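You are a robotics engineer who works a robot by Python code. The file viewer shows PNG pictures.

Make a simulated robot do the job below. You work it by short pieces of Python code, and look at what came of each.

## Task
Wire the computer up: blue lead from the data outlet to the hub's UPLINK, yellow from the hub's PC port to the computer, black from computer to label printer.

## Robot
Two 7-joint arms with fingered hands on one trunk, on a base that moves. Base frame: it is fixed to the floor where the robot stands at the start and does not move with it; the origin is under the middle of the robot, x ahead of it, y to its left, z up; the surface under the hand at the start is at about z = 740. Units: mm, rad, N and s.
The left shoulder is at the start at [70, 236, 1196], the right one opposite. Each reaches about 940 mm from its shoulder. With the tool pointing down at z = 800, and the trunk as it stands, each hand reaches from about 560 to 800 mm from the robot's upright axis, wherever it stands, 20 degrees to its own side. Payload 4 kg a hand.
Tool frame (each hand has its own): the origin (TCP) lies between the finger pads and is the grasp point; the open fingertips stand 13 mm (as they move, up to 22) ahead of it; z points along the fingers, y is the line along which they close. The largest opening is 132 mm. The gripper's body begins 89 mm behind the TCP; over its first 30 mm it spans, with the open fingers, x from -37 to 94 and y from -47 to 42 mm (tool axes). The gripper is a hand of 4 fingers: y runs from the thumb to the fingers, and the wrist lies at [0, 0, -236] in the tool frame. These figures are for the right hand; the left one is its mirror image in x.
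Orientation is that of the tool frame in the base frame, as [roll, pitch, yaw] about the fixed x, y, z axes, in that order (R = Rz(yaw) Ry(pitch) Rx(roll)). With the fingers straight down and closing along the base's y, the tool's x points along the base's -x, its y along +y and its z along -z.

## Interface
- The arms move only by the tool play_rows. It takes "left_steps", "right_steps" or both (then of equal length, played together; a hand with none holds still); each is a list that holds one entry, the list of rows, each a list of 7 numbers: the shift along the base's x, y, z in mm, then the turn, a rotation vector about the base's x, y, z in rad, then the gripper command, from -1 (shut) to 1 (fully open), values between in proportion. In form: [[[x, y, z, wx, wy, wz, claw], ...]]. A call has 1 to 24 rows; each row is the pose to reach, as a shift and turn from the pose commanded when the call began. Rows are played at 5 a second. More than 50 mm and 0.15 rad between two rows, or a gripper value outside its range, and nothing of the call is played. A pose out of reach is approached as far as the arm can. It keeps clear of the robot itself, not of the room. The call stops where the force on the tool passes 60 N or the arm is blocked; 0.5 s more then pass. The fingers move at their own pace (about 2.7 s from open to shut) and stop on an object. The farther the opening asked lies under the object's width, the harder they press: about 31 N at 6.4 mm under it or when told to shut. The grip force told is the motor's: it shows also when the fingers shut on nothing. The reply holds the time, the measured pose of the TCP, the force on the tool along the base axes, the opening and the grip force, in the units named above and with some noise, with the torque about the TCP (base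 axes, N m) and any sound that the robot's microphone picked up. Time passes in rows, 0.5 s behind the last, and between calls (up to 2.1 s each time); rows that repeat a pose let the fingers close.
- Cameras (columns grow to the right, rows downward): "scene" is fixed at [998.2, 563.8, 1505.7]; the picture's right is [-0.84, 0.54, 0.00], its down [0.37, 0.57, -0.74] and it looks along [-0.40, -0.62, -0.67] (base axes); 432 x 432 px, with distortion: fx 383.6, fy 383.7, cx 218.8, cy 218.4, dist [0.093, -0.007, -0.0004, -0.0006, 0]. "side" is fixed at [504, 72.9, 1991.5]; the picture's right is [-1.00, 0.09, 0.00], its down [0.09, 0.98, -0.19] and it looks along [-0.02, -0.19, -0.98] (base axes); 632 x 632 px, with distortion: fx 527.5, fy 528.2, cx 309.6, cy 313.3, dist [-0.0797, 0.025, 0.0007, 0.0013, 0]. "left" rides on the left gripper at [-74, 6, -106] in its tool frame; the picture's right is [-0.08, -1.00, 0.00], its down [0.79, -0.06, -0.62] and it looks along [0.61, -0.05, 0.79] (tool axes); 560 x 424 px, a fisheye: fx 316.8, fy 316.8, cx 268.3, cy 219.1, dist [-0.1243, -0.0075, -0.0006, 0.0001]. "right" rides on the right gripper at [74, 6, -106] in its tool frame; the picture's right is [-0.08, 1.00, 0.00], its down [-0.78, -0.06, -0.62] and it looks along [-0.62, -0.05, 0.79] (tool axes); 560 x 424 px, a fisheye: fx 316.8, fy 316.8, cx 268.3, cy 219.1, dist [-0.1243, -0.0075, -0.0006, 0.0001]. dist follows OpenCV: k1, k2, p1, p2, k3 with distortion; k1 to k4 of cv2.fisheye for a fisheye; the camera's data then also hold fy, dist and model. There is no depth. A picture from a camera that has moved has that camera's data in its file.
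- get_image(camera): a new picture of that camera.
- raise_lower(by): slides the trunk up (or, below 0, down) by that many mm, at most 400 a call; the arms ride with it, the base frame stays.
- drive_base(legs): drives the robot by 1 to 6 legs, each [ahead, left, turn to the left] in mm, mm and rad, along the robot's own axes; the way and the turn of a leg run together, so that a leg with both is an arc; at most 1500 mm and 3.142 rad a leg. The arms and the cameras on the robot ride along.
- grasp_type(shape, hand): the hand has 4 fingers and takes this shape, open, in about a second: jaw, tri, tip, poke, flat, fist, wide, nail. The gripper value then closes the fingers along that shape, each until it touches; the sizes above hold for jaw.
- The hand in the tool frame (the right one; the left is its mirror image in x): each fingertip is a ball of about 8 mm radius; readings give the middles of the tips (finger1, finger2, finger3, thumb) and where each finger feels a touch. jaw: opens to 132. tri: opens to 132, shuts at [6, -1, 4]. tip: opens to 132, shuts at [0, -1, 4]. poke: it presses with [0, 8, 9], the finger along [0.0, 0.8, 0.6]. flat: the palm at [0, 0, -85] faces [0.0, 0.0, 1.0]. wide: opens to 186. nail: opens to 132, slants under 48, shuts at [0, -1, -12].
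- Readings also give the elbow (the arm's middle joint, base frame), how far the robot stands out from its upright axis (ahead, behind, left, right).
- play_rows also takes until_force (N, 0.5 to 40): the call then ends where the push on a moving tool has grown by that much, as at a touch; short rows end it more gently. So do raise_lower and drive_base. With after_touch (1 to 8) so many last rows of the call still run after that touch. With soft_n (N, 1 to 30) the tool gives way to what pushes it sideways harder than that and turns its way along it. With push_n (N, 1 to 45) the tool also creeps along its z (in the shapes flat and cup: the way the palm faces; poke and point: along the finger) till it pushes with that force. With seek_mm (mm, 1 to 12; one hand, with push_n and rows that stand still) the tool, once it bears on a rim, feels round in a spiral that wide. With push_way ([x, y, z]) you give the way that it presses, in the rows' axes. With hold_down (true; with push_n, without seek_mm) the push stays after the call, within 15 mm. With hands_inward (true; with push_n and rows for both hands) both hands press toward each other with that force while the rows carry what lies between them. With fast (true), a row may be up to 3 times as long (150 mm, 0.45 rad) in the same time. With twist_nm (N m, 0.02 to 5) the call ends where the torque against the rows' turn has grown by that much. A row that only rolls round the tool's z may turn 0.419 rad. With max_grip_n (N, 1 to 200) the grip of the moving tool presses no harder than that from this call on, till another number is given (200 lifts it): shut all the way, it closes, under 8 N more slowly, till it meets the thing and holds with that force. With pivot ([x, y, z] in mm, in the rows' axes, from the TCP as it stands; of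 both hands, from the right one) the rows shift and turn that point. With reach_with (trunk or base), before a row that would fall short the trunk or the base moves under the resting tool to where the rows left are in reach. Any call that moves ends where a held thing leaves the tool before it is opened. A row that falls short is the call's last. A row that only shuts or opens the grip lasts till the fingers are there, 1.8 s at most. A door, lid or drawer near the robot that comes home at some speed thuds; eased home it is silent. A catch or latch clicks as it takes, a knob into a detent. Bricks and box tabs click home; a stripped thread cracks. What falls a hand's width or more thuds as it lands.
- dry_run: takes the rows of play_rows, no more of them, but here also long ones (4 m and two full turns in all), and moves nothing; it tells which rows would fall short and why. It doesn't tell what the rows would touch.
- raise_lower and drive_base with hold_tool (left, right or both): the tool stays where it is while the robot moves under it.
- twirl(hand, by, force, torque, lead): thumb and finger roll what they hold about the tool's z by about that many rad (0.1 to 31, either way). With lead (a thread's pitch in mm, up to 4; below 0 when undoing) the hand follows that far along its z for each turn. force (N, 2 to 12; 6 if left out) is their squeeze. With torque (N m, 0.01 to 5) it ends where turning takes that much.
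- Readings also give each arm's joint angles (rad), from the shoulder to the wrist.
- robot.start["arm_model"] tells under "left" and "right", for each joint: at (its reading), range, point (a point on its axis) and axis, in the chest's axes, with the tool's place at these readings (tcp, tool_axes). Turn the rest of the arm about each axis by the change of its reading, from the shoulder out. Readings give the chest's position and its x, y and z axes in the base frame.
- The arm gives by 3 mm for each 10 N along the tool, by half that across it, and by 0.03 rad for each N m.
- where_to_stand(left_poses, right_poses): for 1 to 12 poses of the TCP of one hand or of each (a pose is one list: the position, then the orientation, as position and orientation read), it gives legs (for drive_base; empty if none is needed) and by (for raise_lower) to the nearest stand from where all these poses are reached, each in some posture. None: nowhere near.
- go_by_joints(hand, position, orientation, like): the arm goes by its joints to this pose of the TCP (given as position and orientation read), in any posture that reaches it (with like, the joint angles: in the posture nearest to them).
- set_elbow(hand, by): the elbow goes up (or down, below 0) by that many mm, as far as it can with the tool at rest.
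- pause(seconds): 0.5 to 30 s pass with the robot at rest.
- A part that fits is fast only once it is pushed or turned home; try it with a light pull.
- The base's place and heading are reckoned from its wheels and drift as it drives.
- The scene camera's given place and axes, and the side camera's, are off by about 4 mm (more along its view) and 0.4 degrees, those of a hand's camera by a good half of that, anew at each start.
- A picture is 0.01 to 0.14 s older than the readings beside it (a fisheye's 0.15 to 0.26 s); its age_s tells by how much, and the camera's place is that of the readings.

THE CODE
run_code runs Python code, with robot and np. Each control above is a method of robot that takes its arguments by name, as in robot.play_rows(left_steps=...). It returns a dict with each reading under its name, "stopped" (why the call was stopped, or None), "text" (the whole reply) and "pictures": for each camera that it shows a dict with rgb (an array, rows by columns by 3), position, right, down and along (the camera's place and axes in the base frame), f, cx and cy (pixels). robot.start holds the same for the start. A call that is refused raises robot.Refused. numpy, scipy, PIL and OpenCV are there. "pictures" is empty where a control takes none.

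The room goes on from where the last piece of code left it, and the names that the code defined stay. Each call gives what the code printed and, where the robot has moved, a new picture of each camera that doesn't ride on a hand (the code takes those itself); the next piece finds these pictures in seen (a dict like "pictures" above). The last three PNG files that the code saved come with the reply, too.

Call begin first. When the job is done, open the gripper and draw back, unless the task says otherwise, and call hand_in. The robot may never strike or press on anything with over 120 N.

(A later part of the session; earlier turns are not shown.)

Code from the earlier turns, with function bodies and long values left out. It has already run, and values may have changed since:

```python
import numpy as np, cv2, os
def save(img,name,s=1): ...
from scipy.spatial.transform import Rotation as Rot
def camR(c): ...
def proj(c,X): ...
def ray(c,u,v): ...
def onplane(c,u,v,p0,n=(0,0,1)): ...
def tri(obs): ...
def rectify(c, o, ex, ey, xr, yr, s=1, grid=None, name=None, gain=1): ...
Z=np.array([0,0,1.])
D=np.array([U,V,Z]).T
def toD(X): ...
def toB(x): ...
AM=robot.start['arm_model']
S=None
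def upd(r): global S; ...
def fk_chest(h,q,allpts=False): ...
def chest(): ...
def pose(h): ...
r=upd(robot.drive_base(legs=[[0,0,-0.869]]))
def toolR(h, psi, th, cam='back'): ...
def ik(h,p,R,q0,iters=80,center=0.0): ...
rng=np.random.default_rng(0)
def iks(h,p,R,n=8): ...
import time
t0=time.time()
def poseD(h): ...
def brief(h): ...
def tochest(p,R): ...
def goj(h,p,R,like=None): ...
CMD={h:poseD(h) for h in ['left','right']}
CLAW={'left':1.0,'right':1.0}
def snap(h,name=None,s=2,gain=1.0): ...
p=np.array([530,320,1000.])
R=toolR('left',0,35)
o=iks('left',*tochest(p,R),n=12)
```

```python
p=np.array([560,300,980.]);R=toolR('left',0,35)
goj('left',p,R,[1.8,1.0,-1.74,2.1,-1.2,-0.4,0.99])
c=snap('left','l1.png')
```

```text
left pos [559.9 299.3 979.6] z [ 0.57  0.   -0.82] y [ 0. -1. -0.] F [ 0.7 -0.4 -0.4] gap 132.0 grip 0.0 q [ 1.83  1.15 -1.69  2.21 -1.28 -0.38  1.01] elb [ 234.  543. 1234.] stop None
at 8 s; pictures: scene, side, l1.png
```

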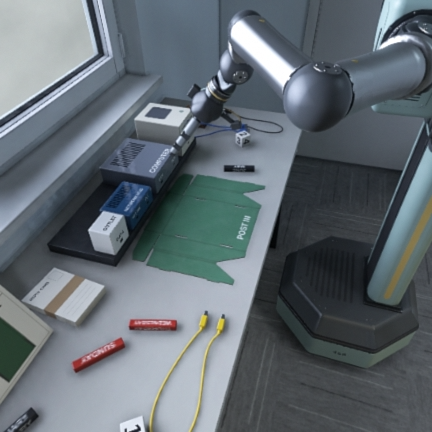

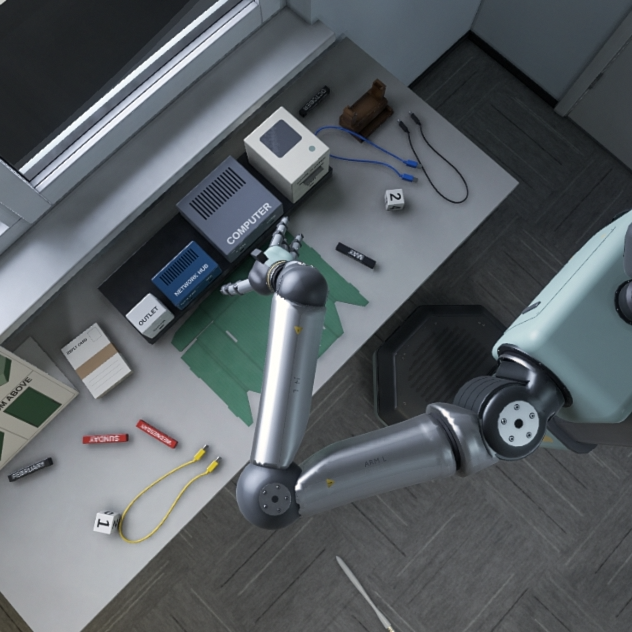

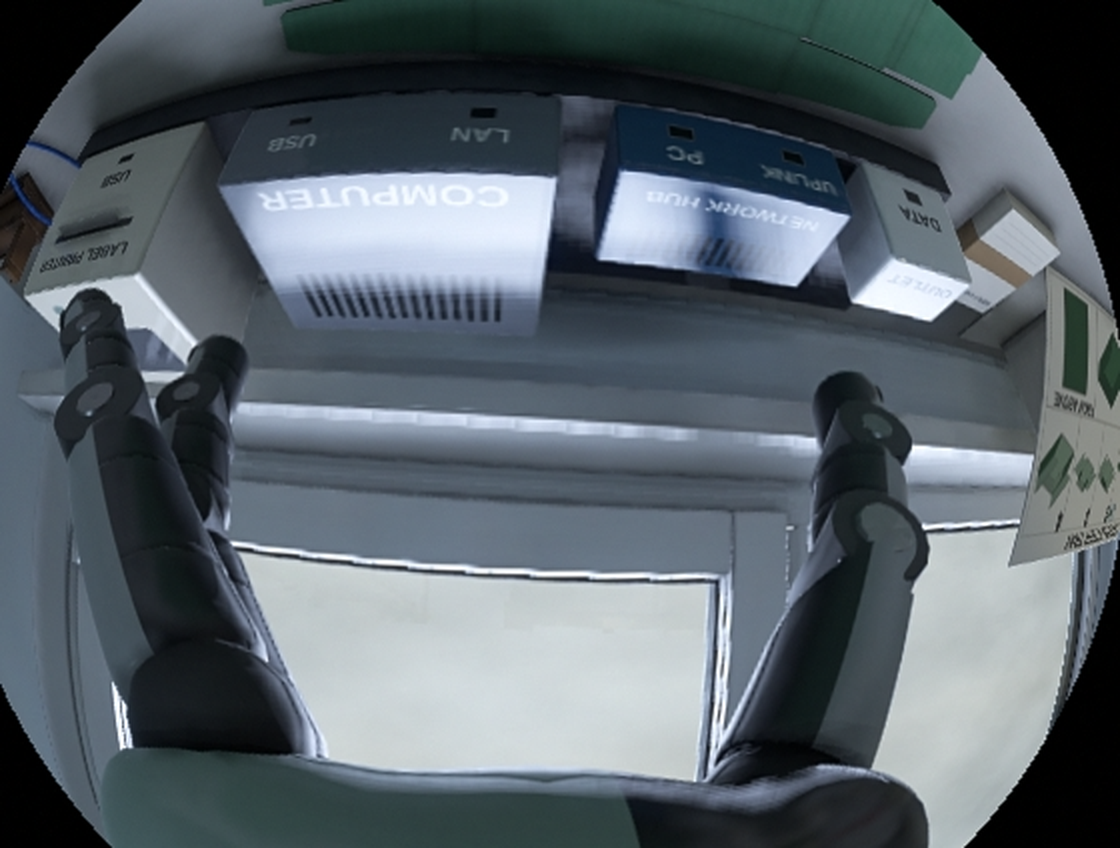

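```python
def rows_for(h,p,R,n,claw,rel=None):
    p0,R0=poseD(h)
    dp=toB((np.array(p,float)-p0) if p is not None else np.zeros(3))
    w=toB(Rot.from_matrix(R@R0.T).as_rotvec()) if R is not None else np.zeros(3)
    return dp,w
def play(rows,**kw):
    a={h+'_steps':[[[float(x) for x in r] for r in rs]] for h,rs in rows.items()}
    r=upd(robot.play_rows(**a,**kw))
    for h,rs in rows.items(): CLAW[h]=rs[-1][6]
    return r
def moves(tg,mm=25,rad=0.1,hold=0,quiet=False,**kw):
    # tg: {hand:(p,R,claw)} absolute, desk axes, from measured pose
    for rep in range(8):
        d={h:rows_for(h,t[0],t[1],0,0) for h,t in tg.items()}
        n=max(1,int(np.ceil(max(max(np.linalg.norm(a)/mm,np.linalg.norm(w)/rad) for a,w in d.values()))))
        m=min(n,24-hold); rows={}
        for h,(a,w) in d.items():
            cl=tg[h][2] if len(tg[h])>2 and tg[h][2] is not None else CLAW[h]
            rows[h]=[list(a*(i+1)/n)+list(w*(i+1)/n)+[cl] for i in range(m)]
            if m==n: rows[h]+=[rows[h][-1]]*hold
        r=play(rows,**kw)
        if r['stopped'] or m==n: break
    if not quiet or r['stopped']:
        for h in tg: brief(h)
    return r
def move(h,p=None,R=None,claw=None,**kw): return moves({h:(p,R,claw)},**kw)
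def rel(h,d=(0,0,0),w=(0,0,0),claw=None,mm=25,rad=0.1,hold=0,quiet=False,**kw):
    a=toB(d);w=toB(w);n=max(1,int(np.ceil(max(np.linalg.norm(a)/mm,np.linalg.norm(w)/rad))))
    cl=CLAW[h] if claw is None else claw
    rows=[list(a*(i+1)/n)+list(w*(i+1)/n)+[cl] for i in range(n)]; rows+=[rows[-1]]*hold
    r=play({h:rows},**kw)
    if not quiet or r['stopped']: brief(h)
    return r
def camD(c):
    c=dict(c)
    for k in ['position','right','down','along']: c[k]=toD(c[k])
    return c
def snapD(h,name=None,s=2,gain=1.0): return camD(snap(h,name,s,gain))
R=toolR('left',0,35)
views={}
move('left',[590,300,830],R)
for nm,b in [('data',520),('up',440),('pc',365),('lan',260),('usb',165),('prn',30)]:
    move('left',[615,b,800],R,hold=2)
    views[nm]=snapD('left')
A=np.array([1.,0,0]);B=np.array([0,1.,0])
ims=[]
for nm,b in [('data',520),('up',440),('pc',365),('lan',260),('usb',165),('prn',30)]:
    ims.append(rectify(views[nm],[662,0,0],-B,Z,(-b-45,-b+45),(755,825),s=5,grid=10,gain=1.6))
save(np.vstack([np.hstack(ims[:3]),np.hstack(ims[3:])]),'socks.png')
save(views['pc']['rgb'][::-1,::-1].copy(),'l1.png',2)
```

```text
left pos [590. 301. 831.] z [ 0.57 -0.   -0.82] y [-0. -1. -0.] F [-0.1 -0.   0.3] gap 132.0 grip 0.0 q [ 1.48  1.09 -1.8   2.   -0.85 -0.6   0.7 ] elb [ 255.  531. 1175.] stop None
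left pos [615.6 520.3 799.3] z [ 0.57  0.   -0.82] y [ 0. -1. -0.] F [ 0.2  0.4 -1. ] gap 132.0 grip 0.0 q [ 1.43  1.32 -1.85  1.57 -0.55 -0.17  0.18] elb [ 176.  564. 1173.] stop None
left pos [614.3 439.6 800.8] z [ 0.58 -0.   -0.82] y [ 0.   -1.    0.01] F [-0.8  0.1 -0.6] gap 132.0 grip 0.0 q [ 1.5   1.26 -1.91  1.74 -0.59 -0.33  0.33] elb [ 200.  560. 1173.] stop None
left pos [614.9 364.6 799.9] z [ 0.58 -0.   -0.82] y [ 0.   -1.    0.01] F [ 0.5 -0.   0.4] gap 132.0 grip 0.0 q [ 1.47  1.16 -1.87  1.84 -0.65 -0.48  0.48] elb [ 233.  542. 1167.] stop None
left pos [614.3 260.7 800.6] z [ 0.57  0.   -0.82] y [-0.   -1.   -0.01] F [-0.   0.6 -1.1] gap 132.0 grip 0.0 q [ 1.48  0.93 -1.86  1.89 -0.81 -0.64  0.76] elb [ 296.  498. 1158.] stop None
left pos [614.7 163.7 799.1] z [ 0.57  0.   -0.82] y [-0. -1. -0.] F [-0.4  0.7 -0.3] gap 132.0 grip 0.1 q [ 1.46  0.67 -1.83  1.84 -0.97 -0.71  1.02] elb [ 356.  429. 1155.] stop None
left pos [615.   31.9 799.3] z [ 0.57  0.   -0.82] y [-0.   -1.   -0.01] F [0.7 0.1 0.7] gap 132.0 grip 0.1 q [ 1.41  0.3  -1.75  1.65 -1.18 -0.76  1.25] elb [ 405.  308. 1134.] stop None
at 22 s; pictures: scene, side, socks.png, l1.png
```

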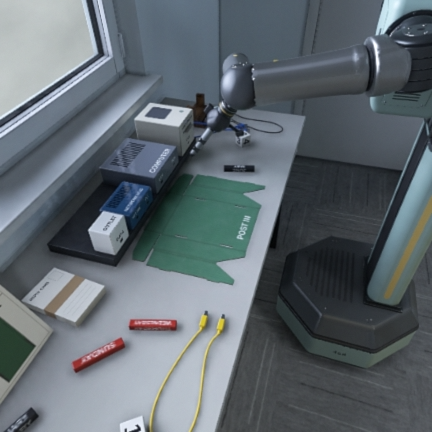

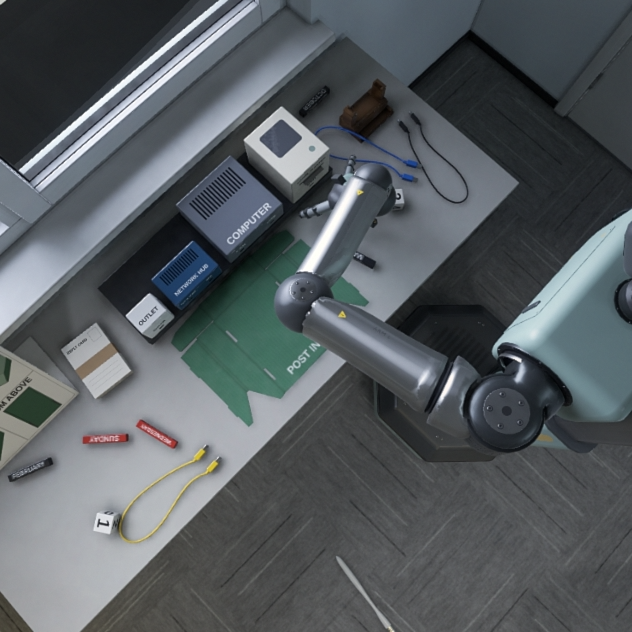

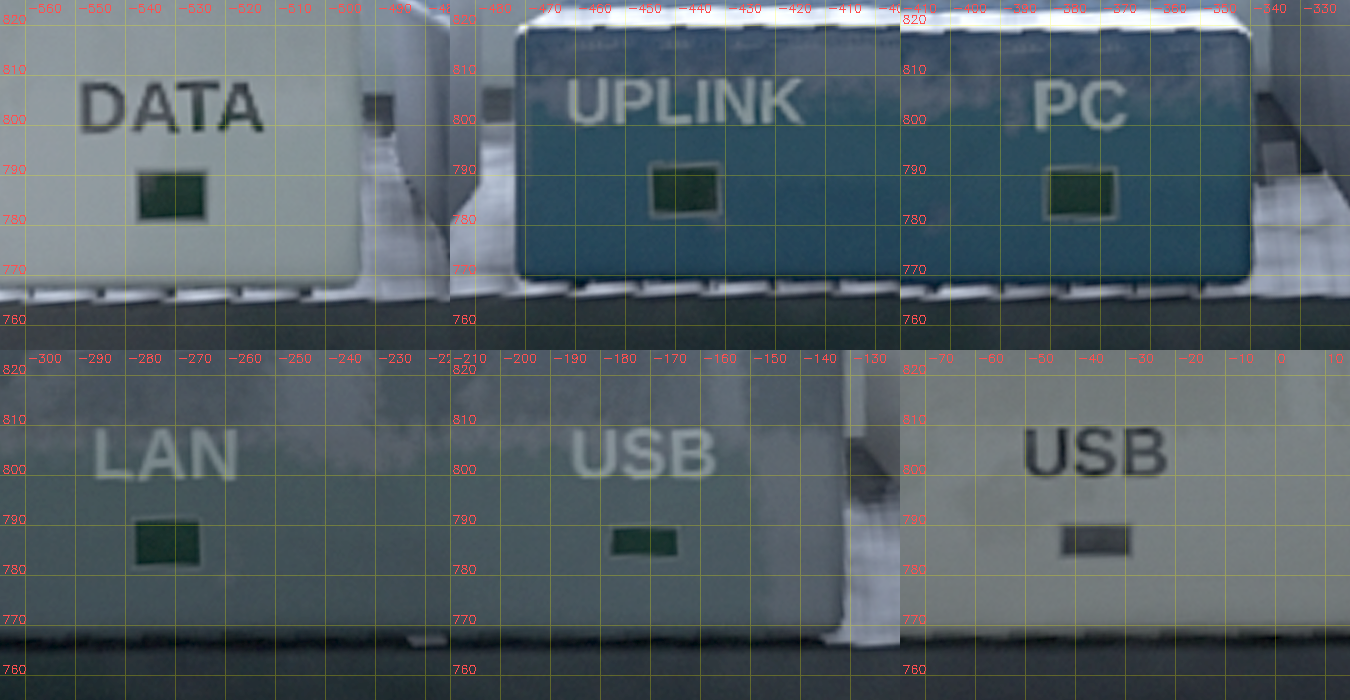

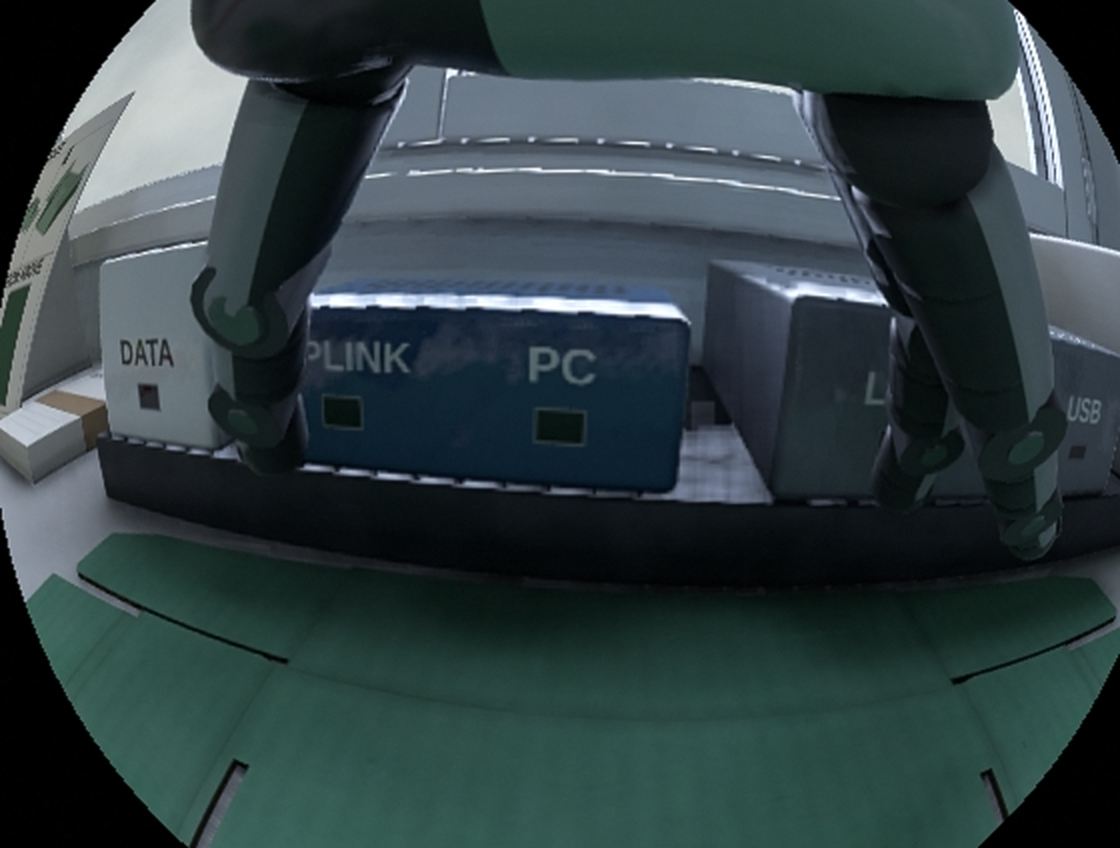

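```python
move('left',[570,60,900],None)
move('left',[570,330,950],None)
p=np.array([560,-250,980.]);R=toolR('right',0,10)
o=iks('right',*tochest(p,R),n=12); print(o)
```

```text
left pos [571.3  59.6 900.8] z [ 0.57 -0.   -0.82] y [-0. -1. -0.] F [ 0.5  0.8 -0.1] gap 132.0 grip 0.0 q [ 1.76  0.35 -1.87  1.98 -1.32 -0.54  1.61] elb [ 398.  331. 1249.] stop None
left pos [569.9 331.3 951. ] z [ 0.57 -0.   -0.82] y [-0. -1. -0.] F [-0.5 -0.3  0. ] gap 132.0 grip 0.0 q [ 1.97  1.2  -1.96  2.15 -1.1  -0.37  0.86] elb [ 210.  550. 1240.] stop None
[(np.float64(0.07144412936295508), array([-0.78,  2.49,  0.74,  1.89, -1.02,  0.33,  1.14]), array([ 287.84, -426.03,  190.4 ]))]
at 27 s; pictures: scene, side
```

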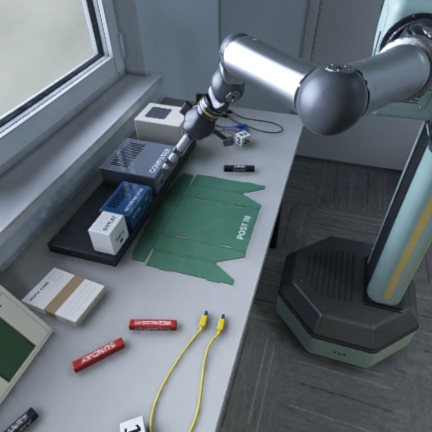

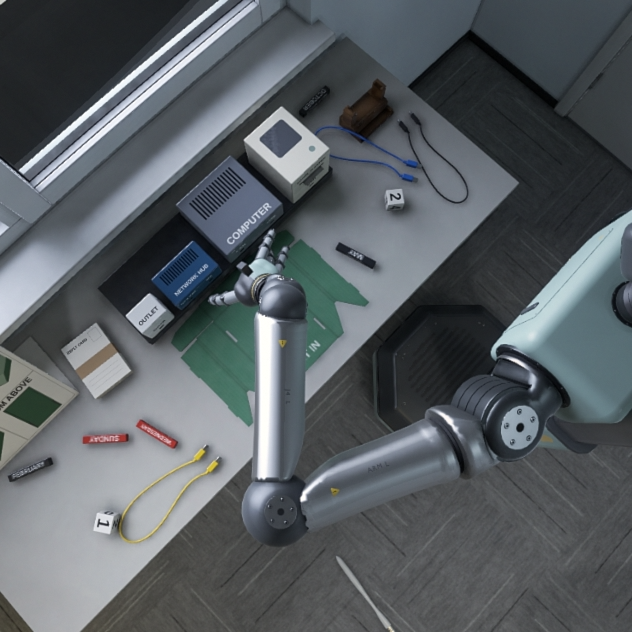

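```python
p=np.array([570,-330,1020.]);R=toolR('right',0,35)
q,e,m,pts=ik('right',*tochest(p,R),[1.97,1.2,-1.96,2.15,-1.1,-0.37,0.86],60,0.3); print(q,e,m,pts[3])
try:
    goj('right',p,R,q)
except robot.Refused as ex: print(ex)
r=upd(robot.grasp_type(shape='tip',hand='right'))
c=snapD('right'); save(c['rgb'][::-1,::-1].copy(),'r1.png',2)
```

```text
[ 2.    1.21 -1.75  2.14 -1.31 -0.24  0.91] 6.76001228356208e-16 0.1604884024325628 [ 206.45 -548.12   58.99]
it found no way there; nothing moved
at 28 s; pictures: scene, side, r1.png
```

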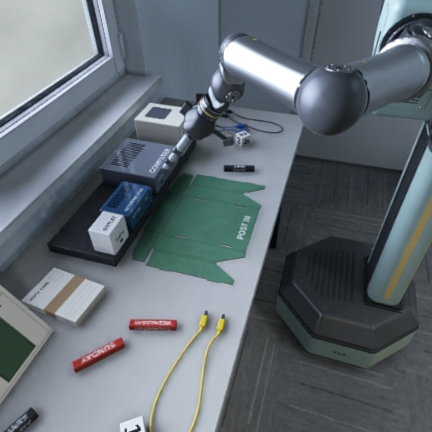

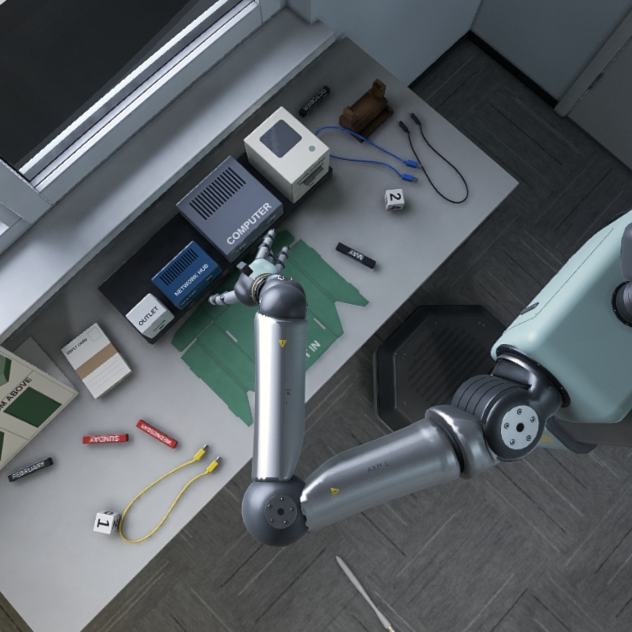

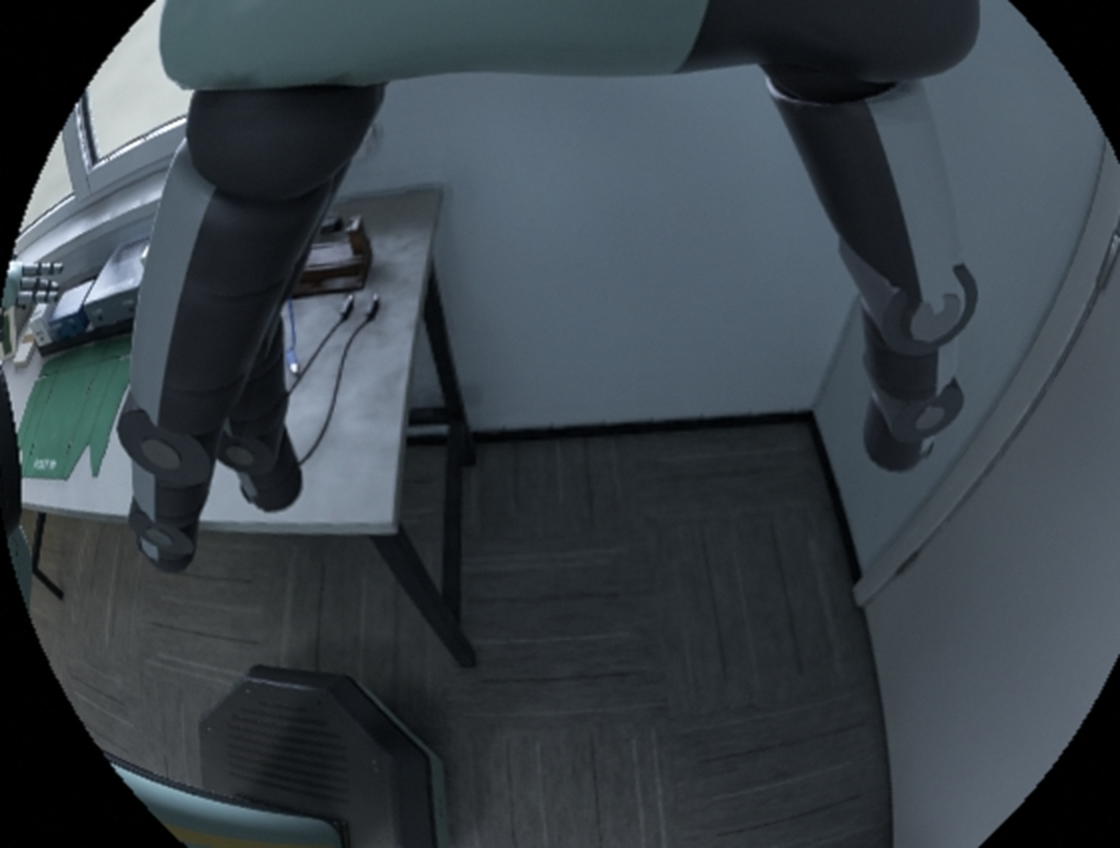

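```python
def fkD(h,q):
    p,R,pts,ax=fk_chest(h,q,True); cp,cR=chest()
    return toD(cp+cR@p),D.T@cR@R,toD(cp+pts@cR.T)
q0=np.array(S['right_joint angles']); q1=q.copy()
for t in np.linspace(0,1,11):
    pp,RR,pts=fkD('right',q0+(q1-q0)*t); print(round(t,1),pp.round(),RR[:,2].round(2),pts[3].round(),pts[5].round())
```

```text
0.0 [  78. -540. 1178.] [-0. -0. -1.] [ 248. -277. 1487.] [  78. -539. 1414.]
0.1 [ -61. -558. 1212.] [-0.23 -0.17 -0.96] [ 256. -311. 1475.] [  -6. -517. 1438.]
0.2 [-198. -503. 1286.] [-0.57 -0.18 -0.8 ] [ 262. -343. 1460.] [ -64. -460. 1476.]
0.3 [-278. -378. 1394.] [-0.84  0.01 -0.54] [ 267. -372. 1442.] [ -79. -380. 1521.]
0.4 [-259. -214. 1512.] [-0.91  0.35 -0.21] [ 271. -401. 1422.] [ -43. -296. 1562.]
0.5 [-128.  -59. 1599.] [-0.7   0.71  0.07] [ 272. -428. 1398.] [  38. -226. 1583.]
0.6 [  87.   38. 1618.] [-0.26  0.95  0.19] [ 270. -454. 1371.] [ 150. -185. 1572.]
0.7 [ 325.   48. 1547.] [0.24 0.96 0.1 ] [ 265. -480. 1342.] [ 267. -180. 1524.]
0.8 [ 514.  -30. 1397.] [ 0.63  0.76 -0.18] [ 254. -504. 1311.] [ 366. -209. 1440.]
0.9 [ 601. -170. 1204.] [ 0.74  0.4  -0.53] [ 237. -527. 1279.] [ 425. -264. 1331.]
1.0 [ 570. -330. 1020.] [ 0.57 -0.   -0.82] [ 213. -546. 1248.] [ 434. -330. 1214.]
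at 28 s; pictures: none, as the robot has not moved
```

```python
way=[q0,np.array([2.1,0.5,0.956,1.4,0.8,0.6,0.4]),np.array([1.7,0.9,0.9,0.5,0.2,0.1,0.5]),np.array([1.7,1.0,-0.5,0.4,0.,0.,0.6]),np.array([1.8,1.1,-1.75,0.7,-0.3,-0.1,0.7]),np.array([1.9,1.2,-1.75,1.5,-0.9,-0.2,0.8]),q1]
for a_,b_ in zip(way[:-1],way[1:]):
    for t in [0.33,0.66,1]:
        pp,RR,pts=fkD('right',a_+(b_-a_)*t); print(t,pp.round(),RR[:,2].round(2),pts[3].round(),pts[5].round())
```

```text
0.33 [  36. -647. 1217.] [-0.29 -0.19 -0.94] [ 284. -327. 1450.] [ 105. -602. 1438.]
0.66 [  19. -753. 1270.] [-0.53 -0.38 -0.76] [ 307. -374. 1404.] [ 144. -663. 1450.]
1 [  34. -856. 1324.] [-0.66 -0.56 -0.5 ] [ 316. -420. 1353.] [ 190. -724. 1443.]
0.33 [ 109. -963. 1399.] [-0.6  -0.78 -0.15] [ 310. -457. 1310.] [ 252. -778. 1435.]
0.66 [  233. -1041.  1423.] [-0.34 -0.93  0.11] [ 293. -490. 1270.] [ 314. -821. 1396.]
1 [  376. -1083.  1373.] [ 0.05 -0.98  0.2 ] [ 265. -519. 1235.] [ 365. -852. 1326.]
0.33 [  440. -1034.  1480.] [ 0.19 -0.88  0.43] [ 264. -519. 1244.] [ 395. -825. 1378.]
0.66 [ 535. -975. 1514.] [ 0.4  -0.76  0.51] [ 265. -517. 1247.] [ 440. -795. 1393.]
1 [ 629. -932. 1470.] [ 0.61 -0.67  0.42] [ 268. -516. 1243.] [ 485. -774. 1370.]
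0.33 [ 704. -867. 1443.] [ 0.77 -0.55  0.32] [ 266. -517. 1241.] [ 522. -738. 1366.]
0.66 [ 762. -822. 1346.] [ 0.87 -0.48  0.1 ] [ 262. -521. 1236.] [ 556. -709. 1322.]
1 [ 771. -811. 1193.] [ 0.85 -0.49 -0.2 ] [ 255. -527. 1227.] [ 569. -696. 1240.]
0.33 [ 791. -700. 1148.] [ 0.88 -0.31 -0.36] [ 244. -533. 1230.] [ 584. -626. 1234.]
0.66 [ 777. -591. 1106.] [ 0.84 -0.16 -0.52] [ 233. -539. 1233.] [ 578. -553. 1229.]
1 [ 730. -495. 1068.] [ 0.76 -0.06 -0.65] [ 221. -544. 1235.] [ 551. -481. 1222.]
0.33 [ 687. -421. 1052.] [ 0.69  0.   -0.72] [ 219. -545. 1239.] [ 523. -422. 1222.]
0.66 [ 632. -366. 1035.] [ 0.63  0.02 -0.78] [ 216. -546. 1244.] [ 484. -371. 1219.]
1 [ 570. -330. 1020.] [ 0.57 -0.   -0.82] [ 213. -546. 1248.] [ 434. -330. 1214.]
at 28 s; pictures: none, as the robot has not moved
```

```python
way=[q0,np.array([2.1,0.5,0.956,1.5,0.8,0.6,0.4]),np.array([1.8,0.8,0.8,0.9,0.2,0.1,0.5]),np.array([1.8,1.0,-0.1,0.8,0.,0.,0.6]),np.array([1.8,1.1,-0.9,0.9,0.,0.,0.6]),np.array([1.85,1.2,-1.6,1.1,-0.4,-0.1,0.7]),np.array([1.9,1.2,-1.75,1.6,-0.9,-0.2,0.8]),q1]
for w in way[1:]:
    pp,RR,pts=fkD('right',w); print(pp.round())
for w in way[1:]:
    pp,RR,pts=fkD('right',w)
    try: goj('right',pp,RR,w)
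    except robot.Refused as ex: print(ex); break
    if S['stopped']: break
```

```text
[   0. -830. 1301.]
[  222. -1020.  1528.]
[ 425. -866. 1718.]
[ 659. -720. 1632.]
[ 796. -654. 1255.]
[ 722. -448. 1064.]
[ 570. -330. 1020.]
right pos [   0.3 -830.9 1301.7] z [-0.67 -0.5  -0.55] y [-0.27  0.85 -0.45] F [-0.3  0.4  0. ] gap 132.0 grip 0.0 q [2.1  0.5  0.95 1.52 0.8  0.59 0.39] elb [ 315. -424. 1358.] stop None
right pos [  221.6 -1022.4  1528.5] z [-0.24 -0.89  0.39] y [-0.95  0.14 -0.27] F [ 0.5  1.2 -0.4] gap 132.0 grip 0.1 q [ 2.25  0.63  1.44  0.9  -0.38  0.02 -0.38] elb [ 272. -462. 1364.] stop None
right pos [ 427.2 -868.8 1719.3] z [ 0.27 -0.55  0.79] y [-0.87  0.22  0.45] F [-0.6 -0.8  0.3] gap 132.0 grip 0.0 q [ 1.95  0.67  0.73  0.79 -0.37 -0.16 -0.29] elb [ 303. -465. 1312.] stop None
right pos [ 660.1 -721.6 1635.7] z [ 0.7  -0.27  0.67] y [-0.42  0.6   0.68] F [0.  0.5 0.2] gap 132.0 grip 0.1 q [ 1.77  1.09 -0.82  0.92 -0.02 -0.01  0.56] elb [ 247. -530. 1249.] stop None
right pos [ 798.3 -655.1 1256.4] z [ 0.97 -0.19 -0.15] y [0.24 0.73 0.64] F [0.3 1.6 0. ] gap 132.0 grip 0.0 q [ 1.82  1.2  -1.53  1.11 -0.43 -0.12  0.68] elb [ 221. -547. 1232.] stop None
right pos [ 723.3 -449.8 1062.5] z [ 0.75  0.01 -0.66] y [0.28 0.9  0.33] F [-0.3 -0.3  0.3] gap 132.0 grip 0.0 q [ 1.8   1.22 -1.62  1.61 -0.93 -0.23  0.77] elb [ 220. -550. 1229.] stop None
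right pos [ 571.1 -331.3 1025.4] z [ 0.57  0.   -0.82] y [0. 1. 0.] F [-0.3  0.4  0.1] gap 132.0 grip 0.0 q [ 1.99  1.21 -1.71  2.14 -1.34 -0.23  0.92] elb [ 215. -549. 1246.] stop None
at 45 s; pictures: scene, side
```

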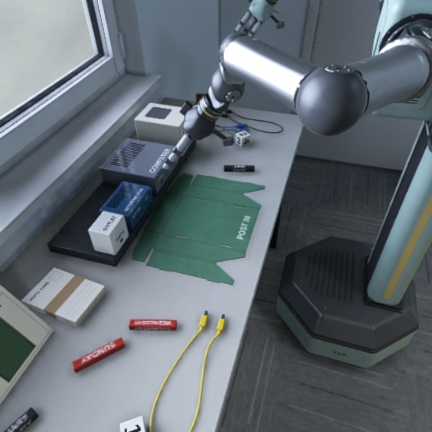

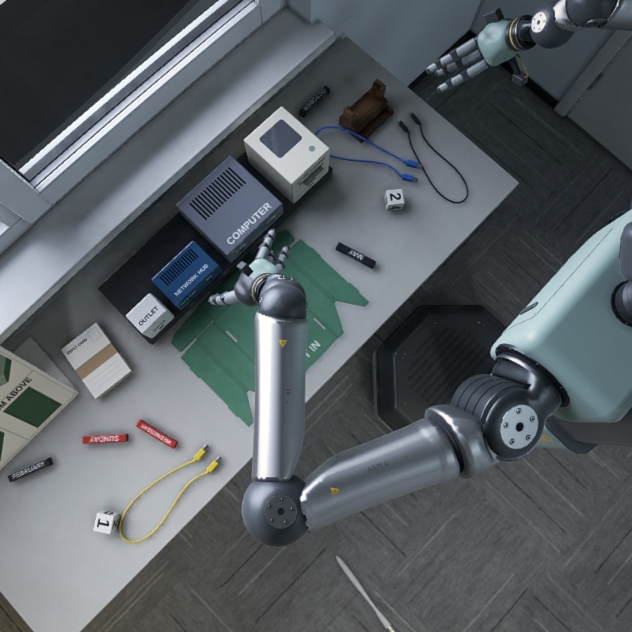

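```python
R=toolR('right',0,30)
move('right',[580,-250,860],R)
move('right',[570,-210,795],R,hold=2); cb1=snapD('right')
move('right',[610,-290,790],R,hold=2); ck1=snapD('right')
def fl(c,name,s=2,gain=1.3,box=None):
    im=c['rgb'][::-1,::-1].copy(); im=(255*(im/255.)**(1/gain)).astype(np.uint8)
    if box: im=im[box[1]:box[3],box[0]:box[2]]
    if name: save(im,name,s)
    return im
fl(cb1,'r1.png');fl(ck1,'r2.png')
def zoom(c,X,half=30,s=10,gain=1.3,name=None):
    # virtual pinhole view looking at X, upright; half = mm at the distance of X
    X=np.array(X,float); w=X-c['position']; w/=np.linalg.norm(w); ex=np.cross(w,Z); ex/=np.linalg.norm(ex); ey=np.cross(ex,w)
    return rectify(c,X,ex,ey,(-half,half),(-half,half),s=s,gain=gain,name=name)
save(np.hstack([zoom(cb1,[520,-190,745],45,8),zoom(ck1,[620,-292,745],45,8)]),'z.png')
```

```text
right pos [ 579.1 -248.3  860.4] z [ 0.51 -0.01 -0.86] y [ 0.    1.   -0.01] F [-0.3 -0.5  0.5] gap 132.0 grip 0.1 q [ 1.66  0.95 -1.86  2.05 -1.08 -0.52  1.01] elb [ 300. -496. 1203.] stop None
right pos [ 570.7 -209.9  795.1] z [ 0.5   0.   -0.87] y [0. 1. 0.] F [ 0.3 -0.1 -0.7] gap 132.0 grip 0.1 q [ 1.55  0.82 -1.93  1.99 -0.97 -0.63  1.05] elb [ 330. -469. 1175.] stop None
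right pos [ 611.1 -290.6  790.9] z [ 0.49  0.   -0.87] y [-0.  1.  0.] F [0.8 0.6 0.6] gap 132.0 grip 0.1 q [ 1.58  0.97 -1.97  1.85 -0.81 -0.48  0.76] elb [ 295. -505. 1180.] stop None
at 49 s; pictures: scene, side, r1.png, r2.png, z.png
```

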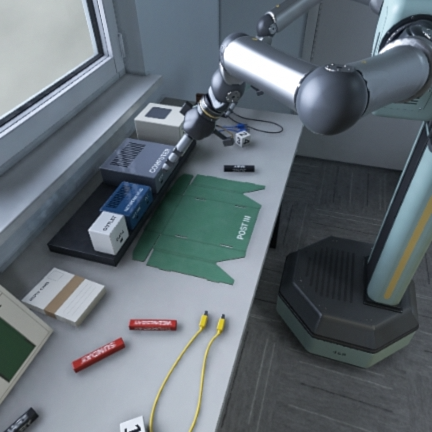

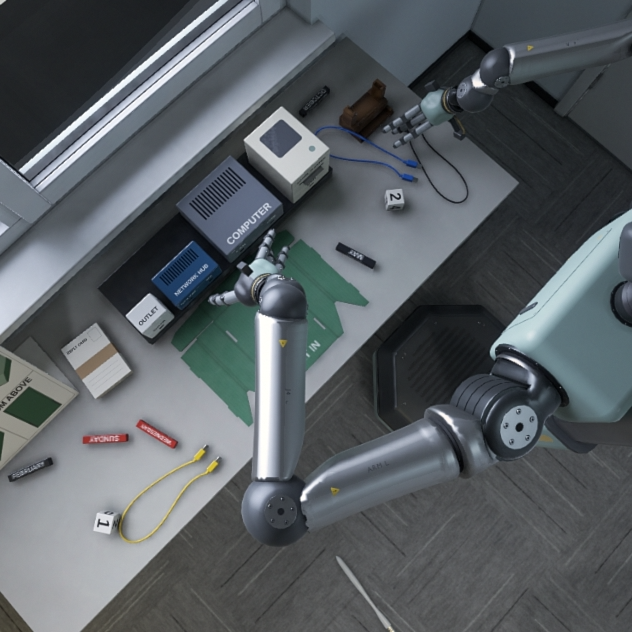

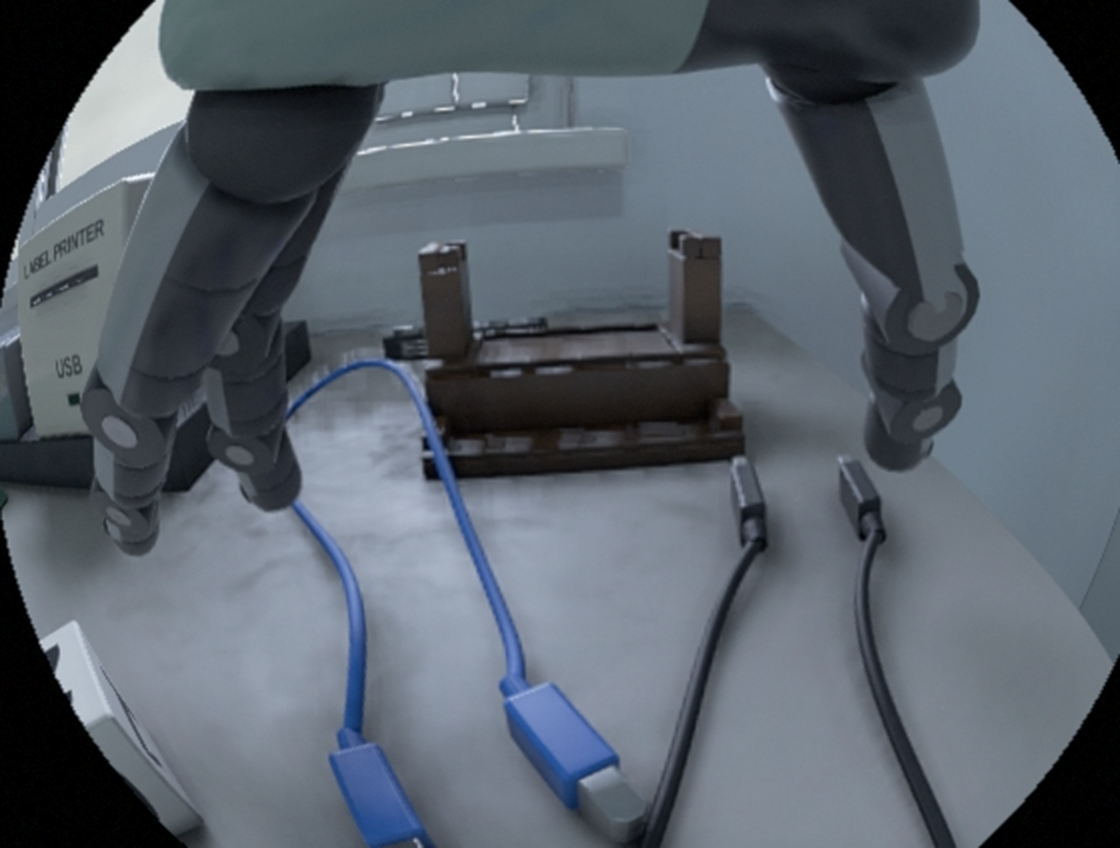

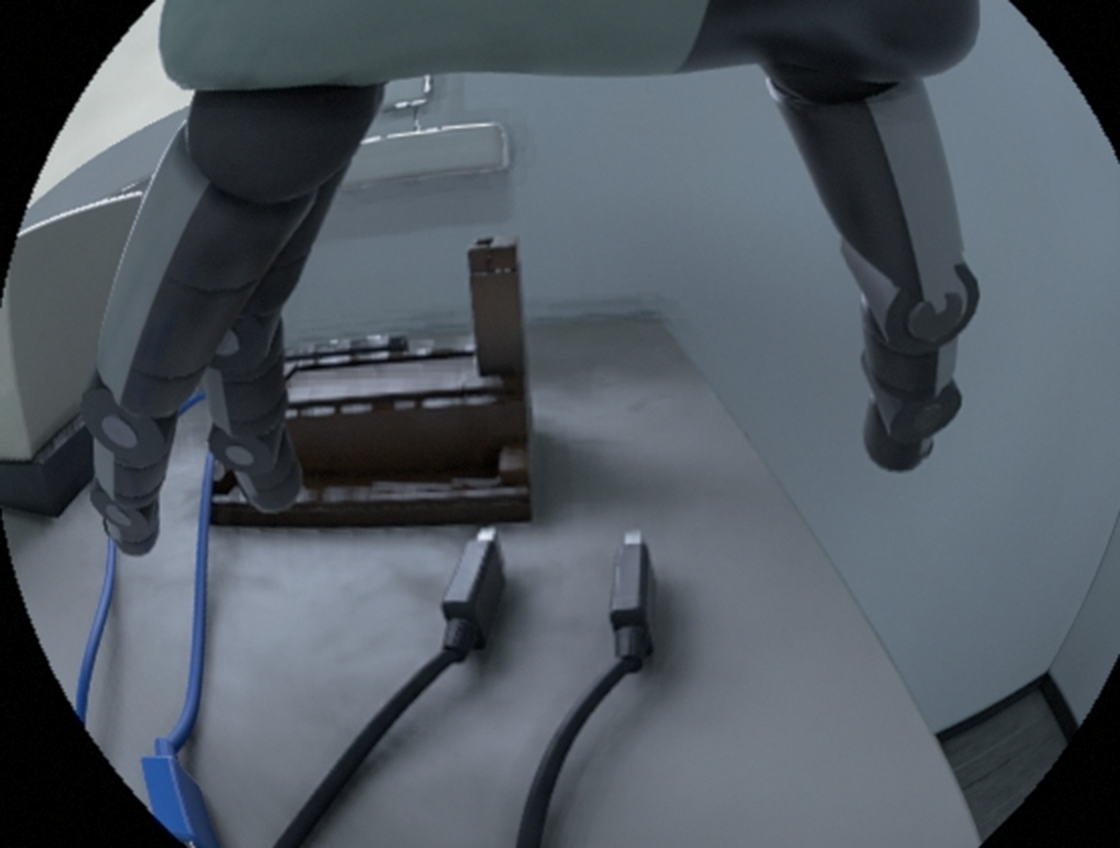

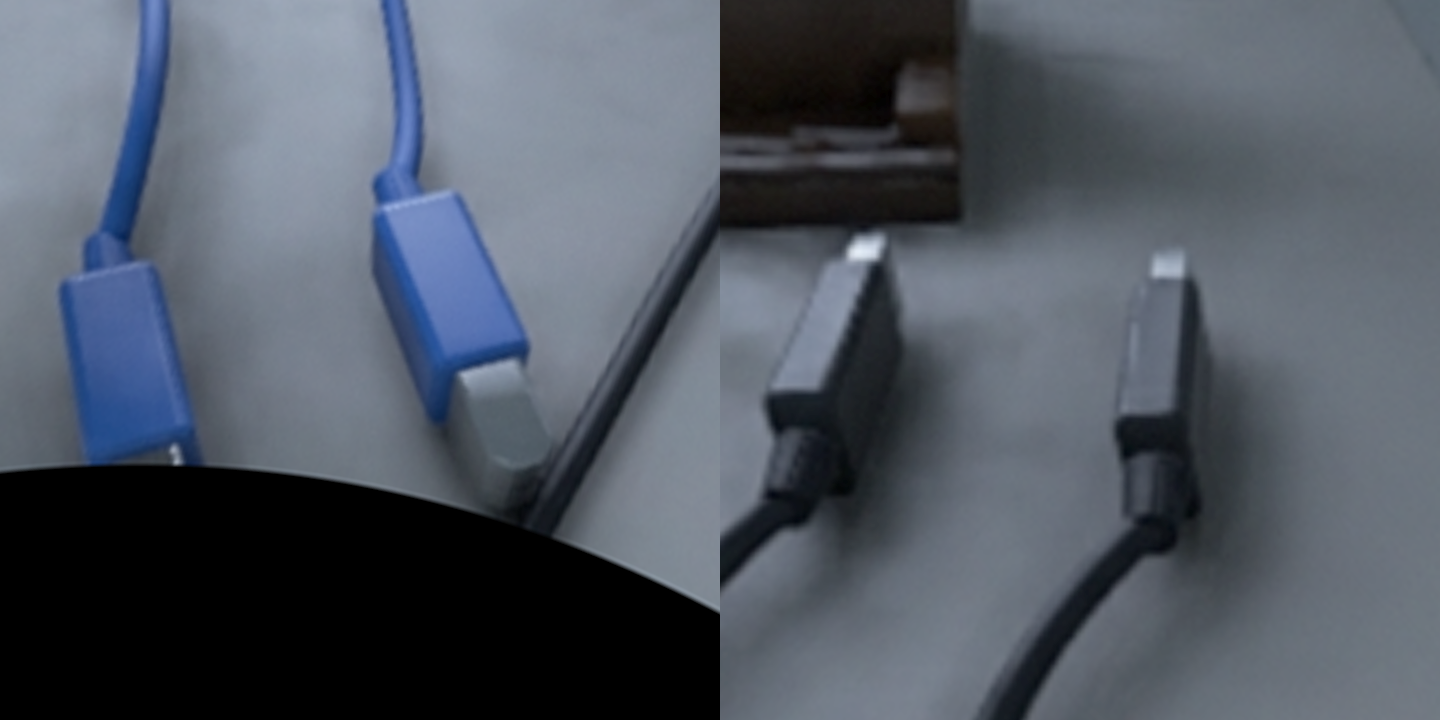

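```python
move('right',[590,-260,880],None)
def grip(h,claw,n=3,quiet=False,**kw):
    r=play({h:[[0,0,0,0,0,0,claw]]*n},**kw)
    if not quiet: print(h,'claw',claw,'gap',r[h+'_finger_gap'],'grip',r[h+'_grasp_force'],r[h+'_fingertips'],{k:v for k,v in r.items() if 'touch' in k or 'sound' in k},r['stopped'])
    return r
ims=[]
for cl in [-0.4,-0.6,-0.75,-1]:
    grip('right',cl)
    if cl==-0.75: ims.append(fl(snapD('right'),None))
upd(robot.grasp_type(shape='nail',hand='right'))
for cl in [-0.3,-0.6,-0.75,-1]:
    grip('right',cl)
    if cl==-0.75: ims.append(fl(snapD('right'),None))
print(S['text'])
upd(robot.grasp_type(shape='tip',hand='right')); CLAW['right']=1
save(np.hstack(ims),'r1.png',1.4)
```

```text
right pos [ 588.8 -259.8  880.5] z [ 0.49  0.   -0.87] y [-0.  1.  0.] F [-0.3  0.4  1.1] gap 132.0 grip 0.1 q [ 1.77  0.96 -1.91  2.03 -1.09 -0.42  1.  ] elb [ 295. -504. 1217.] stop None
right claw -0.4 gap 39.6 grip 0.1 [[23.2, 101.3, -10.1], [0.2, 27.4, 4.7], [-22.8, 100.9, -10.0], [0.0, -28.3, 2.6]] {} None
right claw -0.6 gap 25.9 grip 0.1 [[23.2, 101.3, -10.1], [0.6, 21.2, 5.4], [-22.8, 100.9, -10.0], [-0.6, -21.6, 2.4]] {} None
right claw -0.75 gap 16.2 grip 0.1 [[23.0, 98.6, -9.4], [-0.4, 16.3, 6.0], [-23.2, 102.0, -11.1], [0.6, -17.8, 3.0]] {} None
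right claw -1 gap 0.0 grip 30.4 [[23.0, 90.0, -1.5], [-0.3, 4.7, 5.7], [-22.6, 85.4, 1.4], [-0.2, -5.6, 1.2]] {} None
right claw -0.3 gap 47.6 grip 0.1 [[22.9, 98.5, -9.0], [0.0, 31.0, -10.6], [-22.7, 102.0, -11.9], [0.1, -32.6, -11.1]] {} None
right claw -0.6 gap 26.6 grip 0.3 [[22.9, 98.5, -9.0], [0.3, 20.8, -11.5], [-23.2, 102.8, -13.5], [0.4, -22.3, -13.3]] {} None
right claw -0.75 gap 15.6 grip 0.1 [[23.7, 102.4, -12.7], [0.0, 16.2, -11.4], [-22.9, 103.1, -11.9], [-0.5, -18.3, -13.3]] {} None
right claw -1 gap 0.0 grip 32.0 [[23.1, 91.6, -4.2], [-0.3, 3.1, -11.9], [-23.4, 93.8, -6.7], [-0.8, -8.4, -14.3]] {} None
clock: 67.0
left_position: [621.4, -221.4, 951.3]
left_orientation: [-3.14, -0.612, -0.872]
left_wrist_force: [-0.3, 0.2, 0.3]
left_mean force: [-0.02, 0.0, -0.22]
left_ft_torque: [0.02, 0.0, 0.0]
left_finger_gap: 132.0
left_grasp_force: 0.3
left_shape: tip
left_fingertips: [[-24.1, 102.2, -11.1], [-0.5, 73.0, 5.0], [22.5, 101.7, -11.4], [-0.6, -76.0, 4.4]]
left_joint angles: [2.002, 1.201, -1.972, 2.155, -1.11, -0.356, 0.874]
left_elbow: [556.2, 195.5, 1239.6]
right_position: [182.6, -617.0, 880.4]
right_orientation: [3.141, 0.518, 2.274]
right_wrist_force: [-0.1, 0.1, -0.3]
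right_mean force: [-0.16, 0.15, 0.17]
right_ft_torque: [0.01, 0.02, 0.03]
right_finger_gap: 0.0
right_grasp_force: 32.0
right_shape: nail
right_fingertips: [[23.1, 91.6, -4.2], [-0.3, 3.1, -11.9], [-23.4, 93.8, -6.7], [-0.8, -8.4, -14.3]]
right_joint angles: [1.77, 0.965, -1.906, 2.033, -1.093, -0.424, 1.0]
right_elbow: [-193.7, -550.5, 1217.0]
right joints allow a turn about the tool's z of: [2.094, -4.014]
trunk travel left (down, up): [-667.0, 273.0]
robot x, y, heading: [1.8, -0.2, -0.862]
stands out: [617.0, 288.0, 625.0, 580.0]
chest position: [3.0, -2.2, 1183.5]
chest axes: [[0.6512, -0.7589, -0.0032], [0.7589, 0.6512, -0.0002], [0.0023, -0.0023, 1.0]]
at 68 s; pictures: scene, side, r1.png
```

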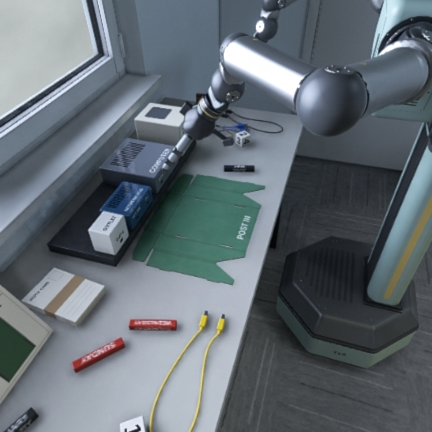

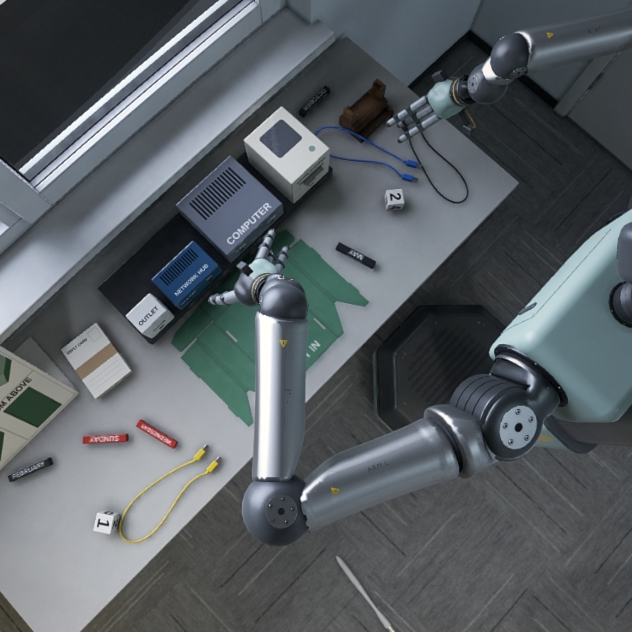

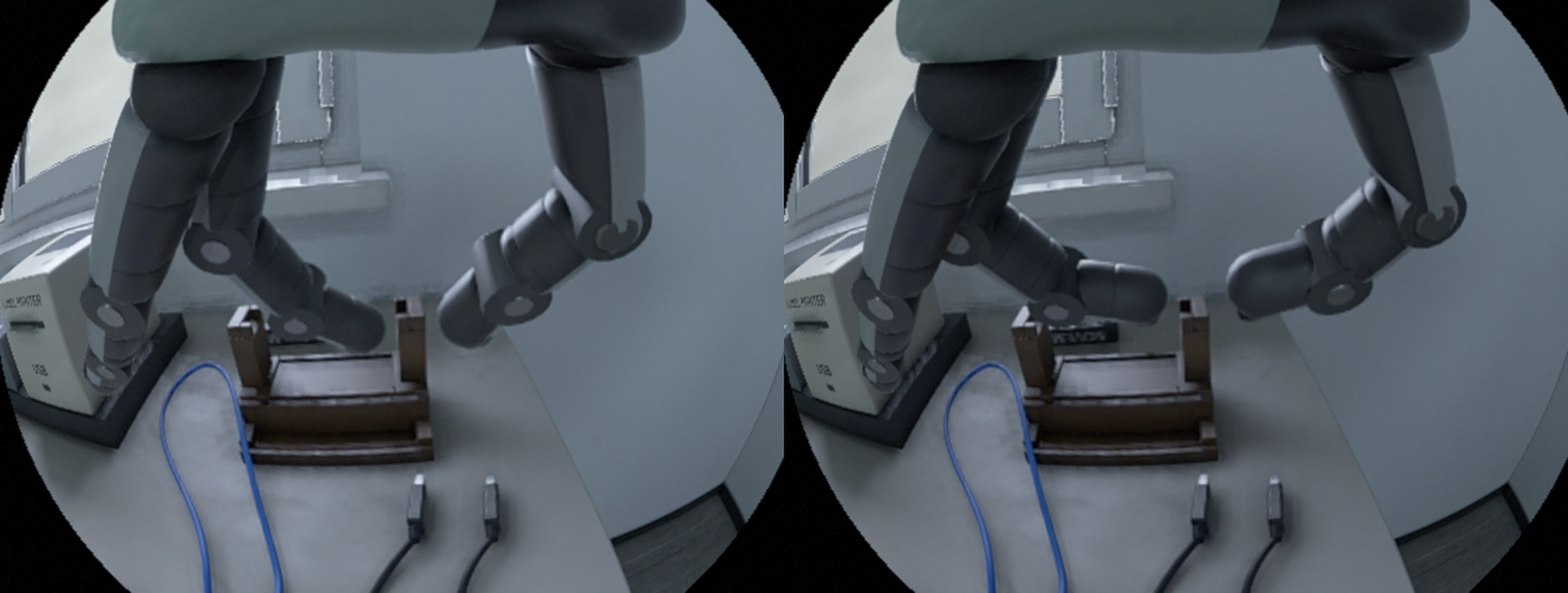

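```python
def track(h,seq,q=None,center=0.15,pr=True):
    q=np.array(S[h+'_joint angles']) if q is None else q
    for p,R in seq:
        q,e,m,pts=ik(h,*tochest(np.array(p,float),R),q,25,center)
        if pr: print(np.round(p),q.round(2),'err %.4f marg %.2f'%(e,m),'elb',fkD(h,q)[2][3].round())
    return q
seq=[([560,-215,870],toolR('right',psi,max(0,30-psi/3))) for psi in [0,30,60,90,120,150,180,208]]+[([533,-208,755],toolR('right',208,0))]
q=track('right',seq)
q=track('right',[([533,-208,z],toolR('right',208,0)) for z in [900,1000,1100,1200]],q)
```

```text
[ 560 -215  870] [ 1.7   0.88 -1.84  2.11 -1.18 -0.51  1.18] err 0.0000 marg 0.28 elb [ 318. -479. 1207.]
[ 560 -215  870] [ 1.68  0.94 -1.77  1.96 -1.13 -0.15  0.47] err 0.0000 marg 0.34 elb [ 302. -494. 1203.]
[ 560 -215  870] [ 1.77  0.8  -1.88  1.75 -1.21  0.12 -0.08] err 0.0000 marg 0.26 elb [ 334. -459. 1228.]
[ 560 -215  870] [ 1.87  0.61 -2.04  1.65 -1.26  0.22 -0.55] err 0.0000 marg 0.21 elb [ 364. -408. 1260.]
[ 560 -215  870] [ 1.89  0.61 -2.06  1.66 -1.24  0.23 -1.07] err 0.0000 marg 0.22 elb [ 364. -407. 1263.]
[ 560 -215  870] [ 1.89  0.61 -2.07  1.66 -1.24  0.23 -1.59] err 0.0000 marg 0.23 elb [ 364. -406. 1265.]
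[ 560 -215  870] [ 1.9   0.6  -2.09  1.66 -1.22  0.24 -2.11] err 0.0000 marg 0.24 elb [ 363. -405. 1268.]
[ 560 -215  870] [ 1.94  0.59 -2.14  1.67 -1.18  0.27 -2.58] err 0.0000 marg 0.28 elb [ 363. -401. 1277.]
[ 533 -208  755] [ 1.67  0.6  -2.09  1.66 -1.09  0.04 -2.58] err 0.0000 marg 0.37 elb [ 375. -405. 1197.]
[ 533 -208  900] [ 2.    0.63 -2.1   1.79 -1.23  0.28 -2.5 ] err 0.0000 marg 0.24 elb [ 350. -413. 1293.]
[ 533 -208 1000] [ 2.26  0.59 -2.17  1.79 -1.27  0.51 -2.52] err 0.0000 marg 0.20 elb [ 319. -401. 1363.]
[ 533 -208 1100] [ 2.5   0.48 -2.29  1.69 -1.29  0.76 -2.61] err 0.0000 marg 0.17 elb [ 281. -370. 1427.]
[ 533 -208 1200] [ 2.72  0.26 -2.53  1.5  -1.25  1.1  -2.77] err 0.0000 marg 0.03 elb [ 236. -304. 1484.]
at 68 s; pictures: none, as the robot has not moved
```

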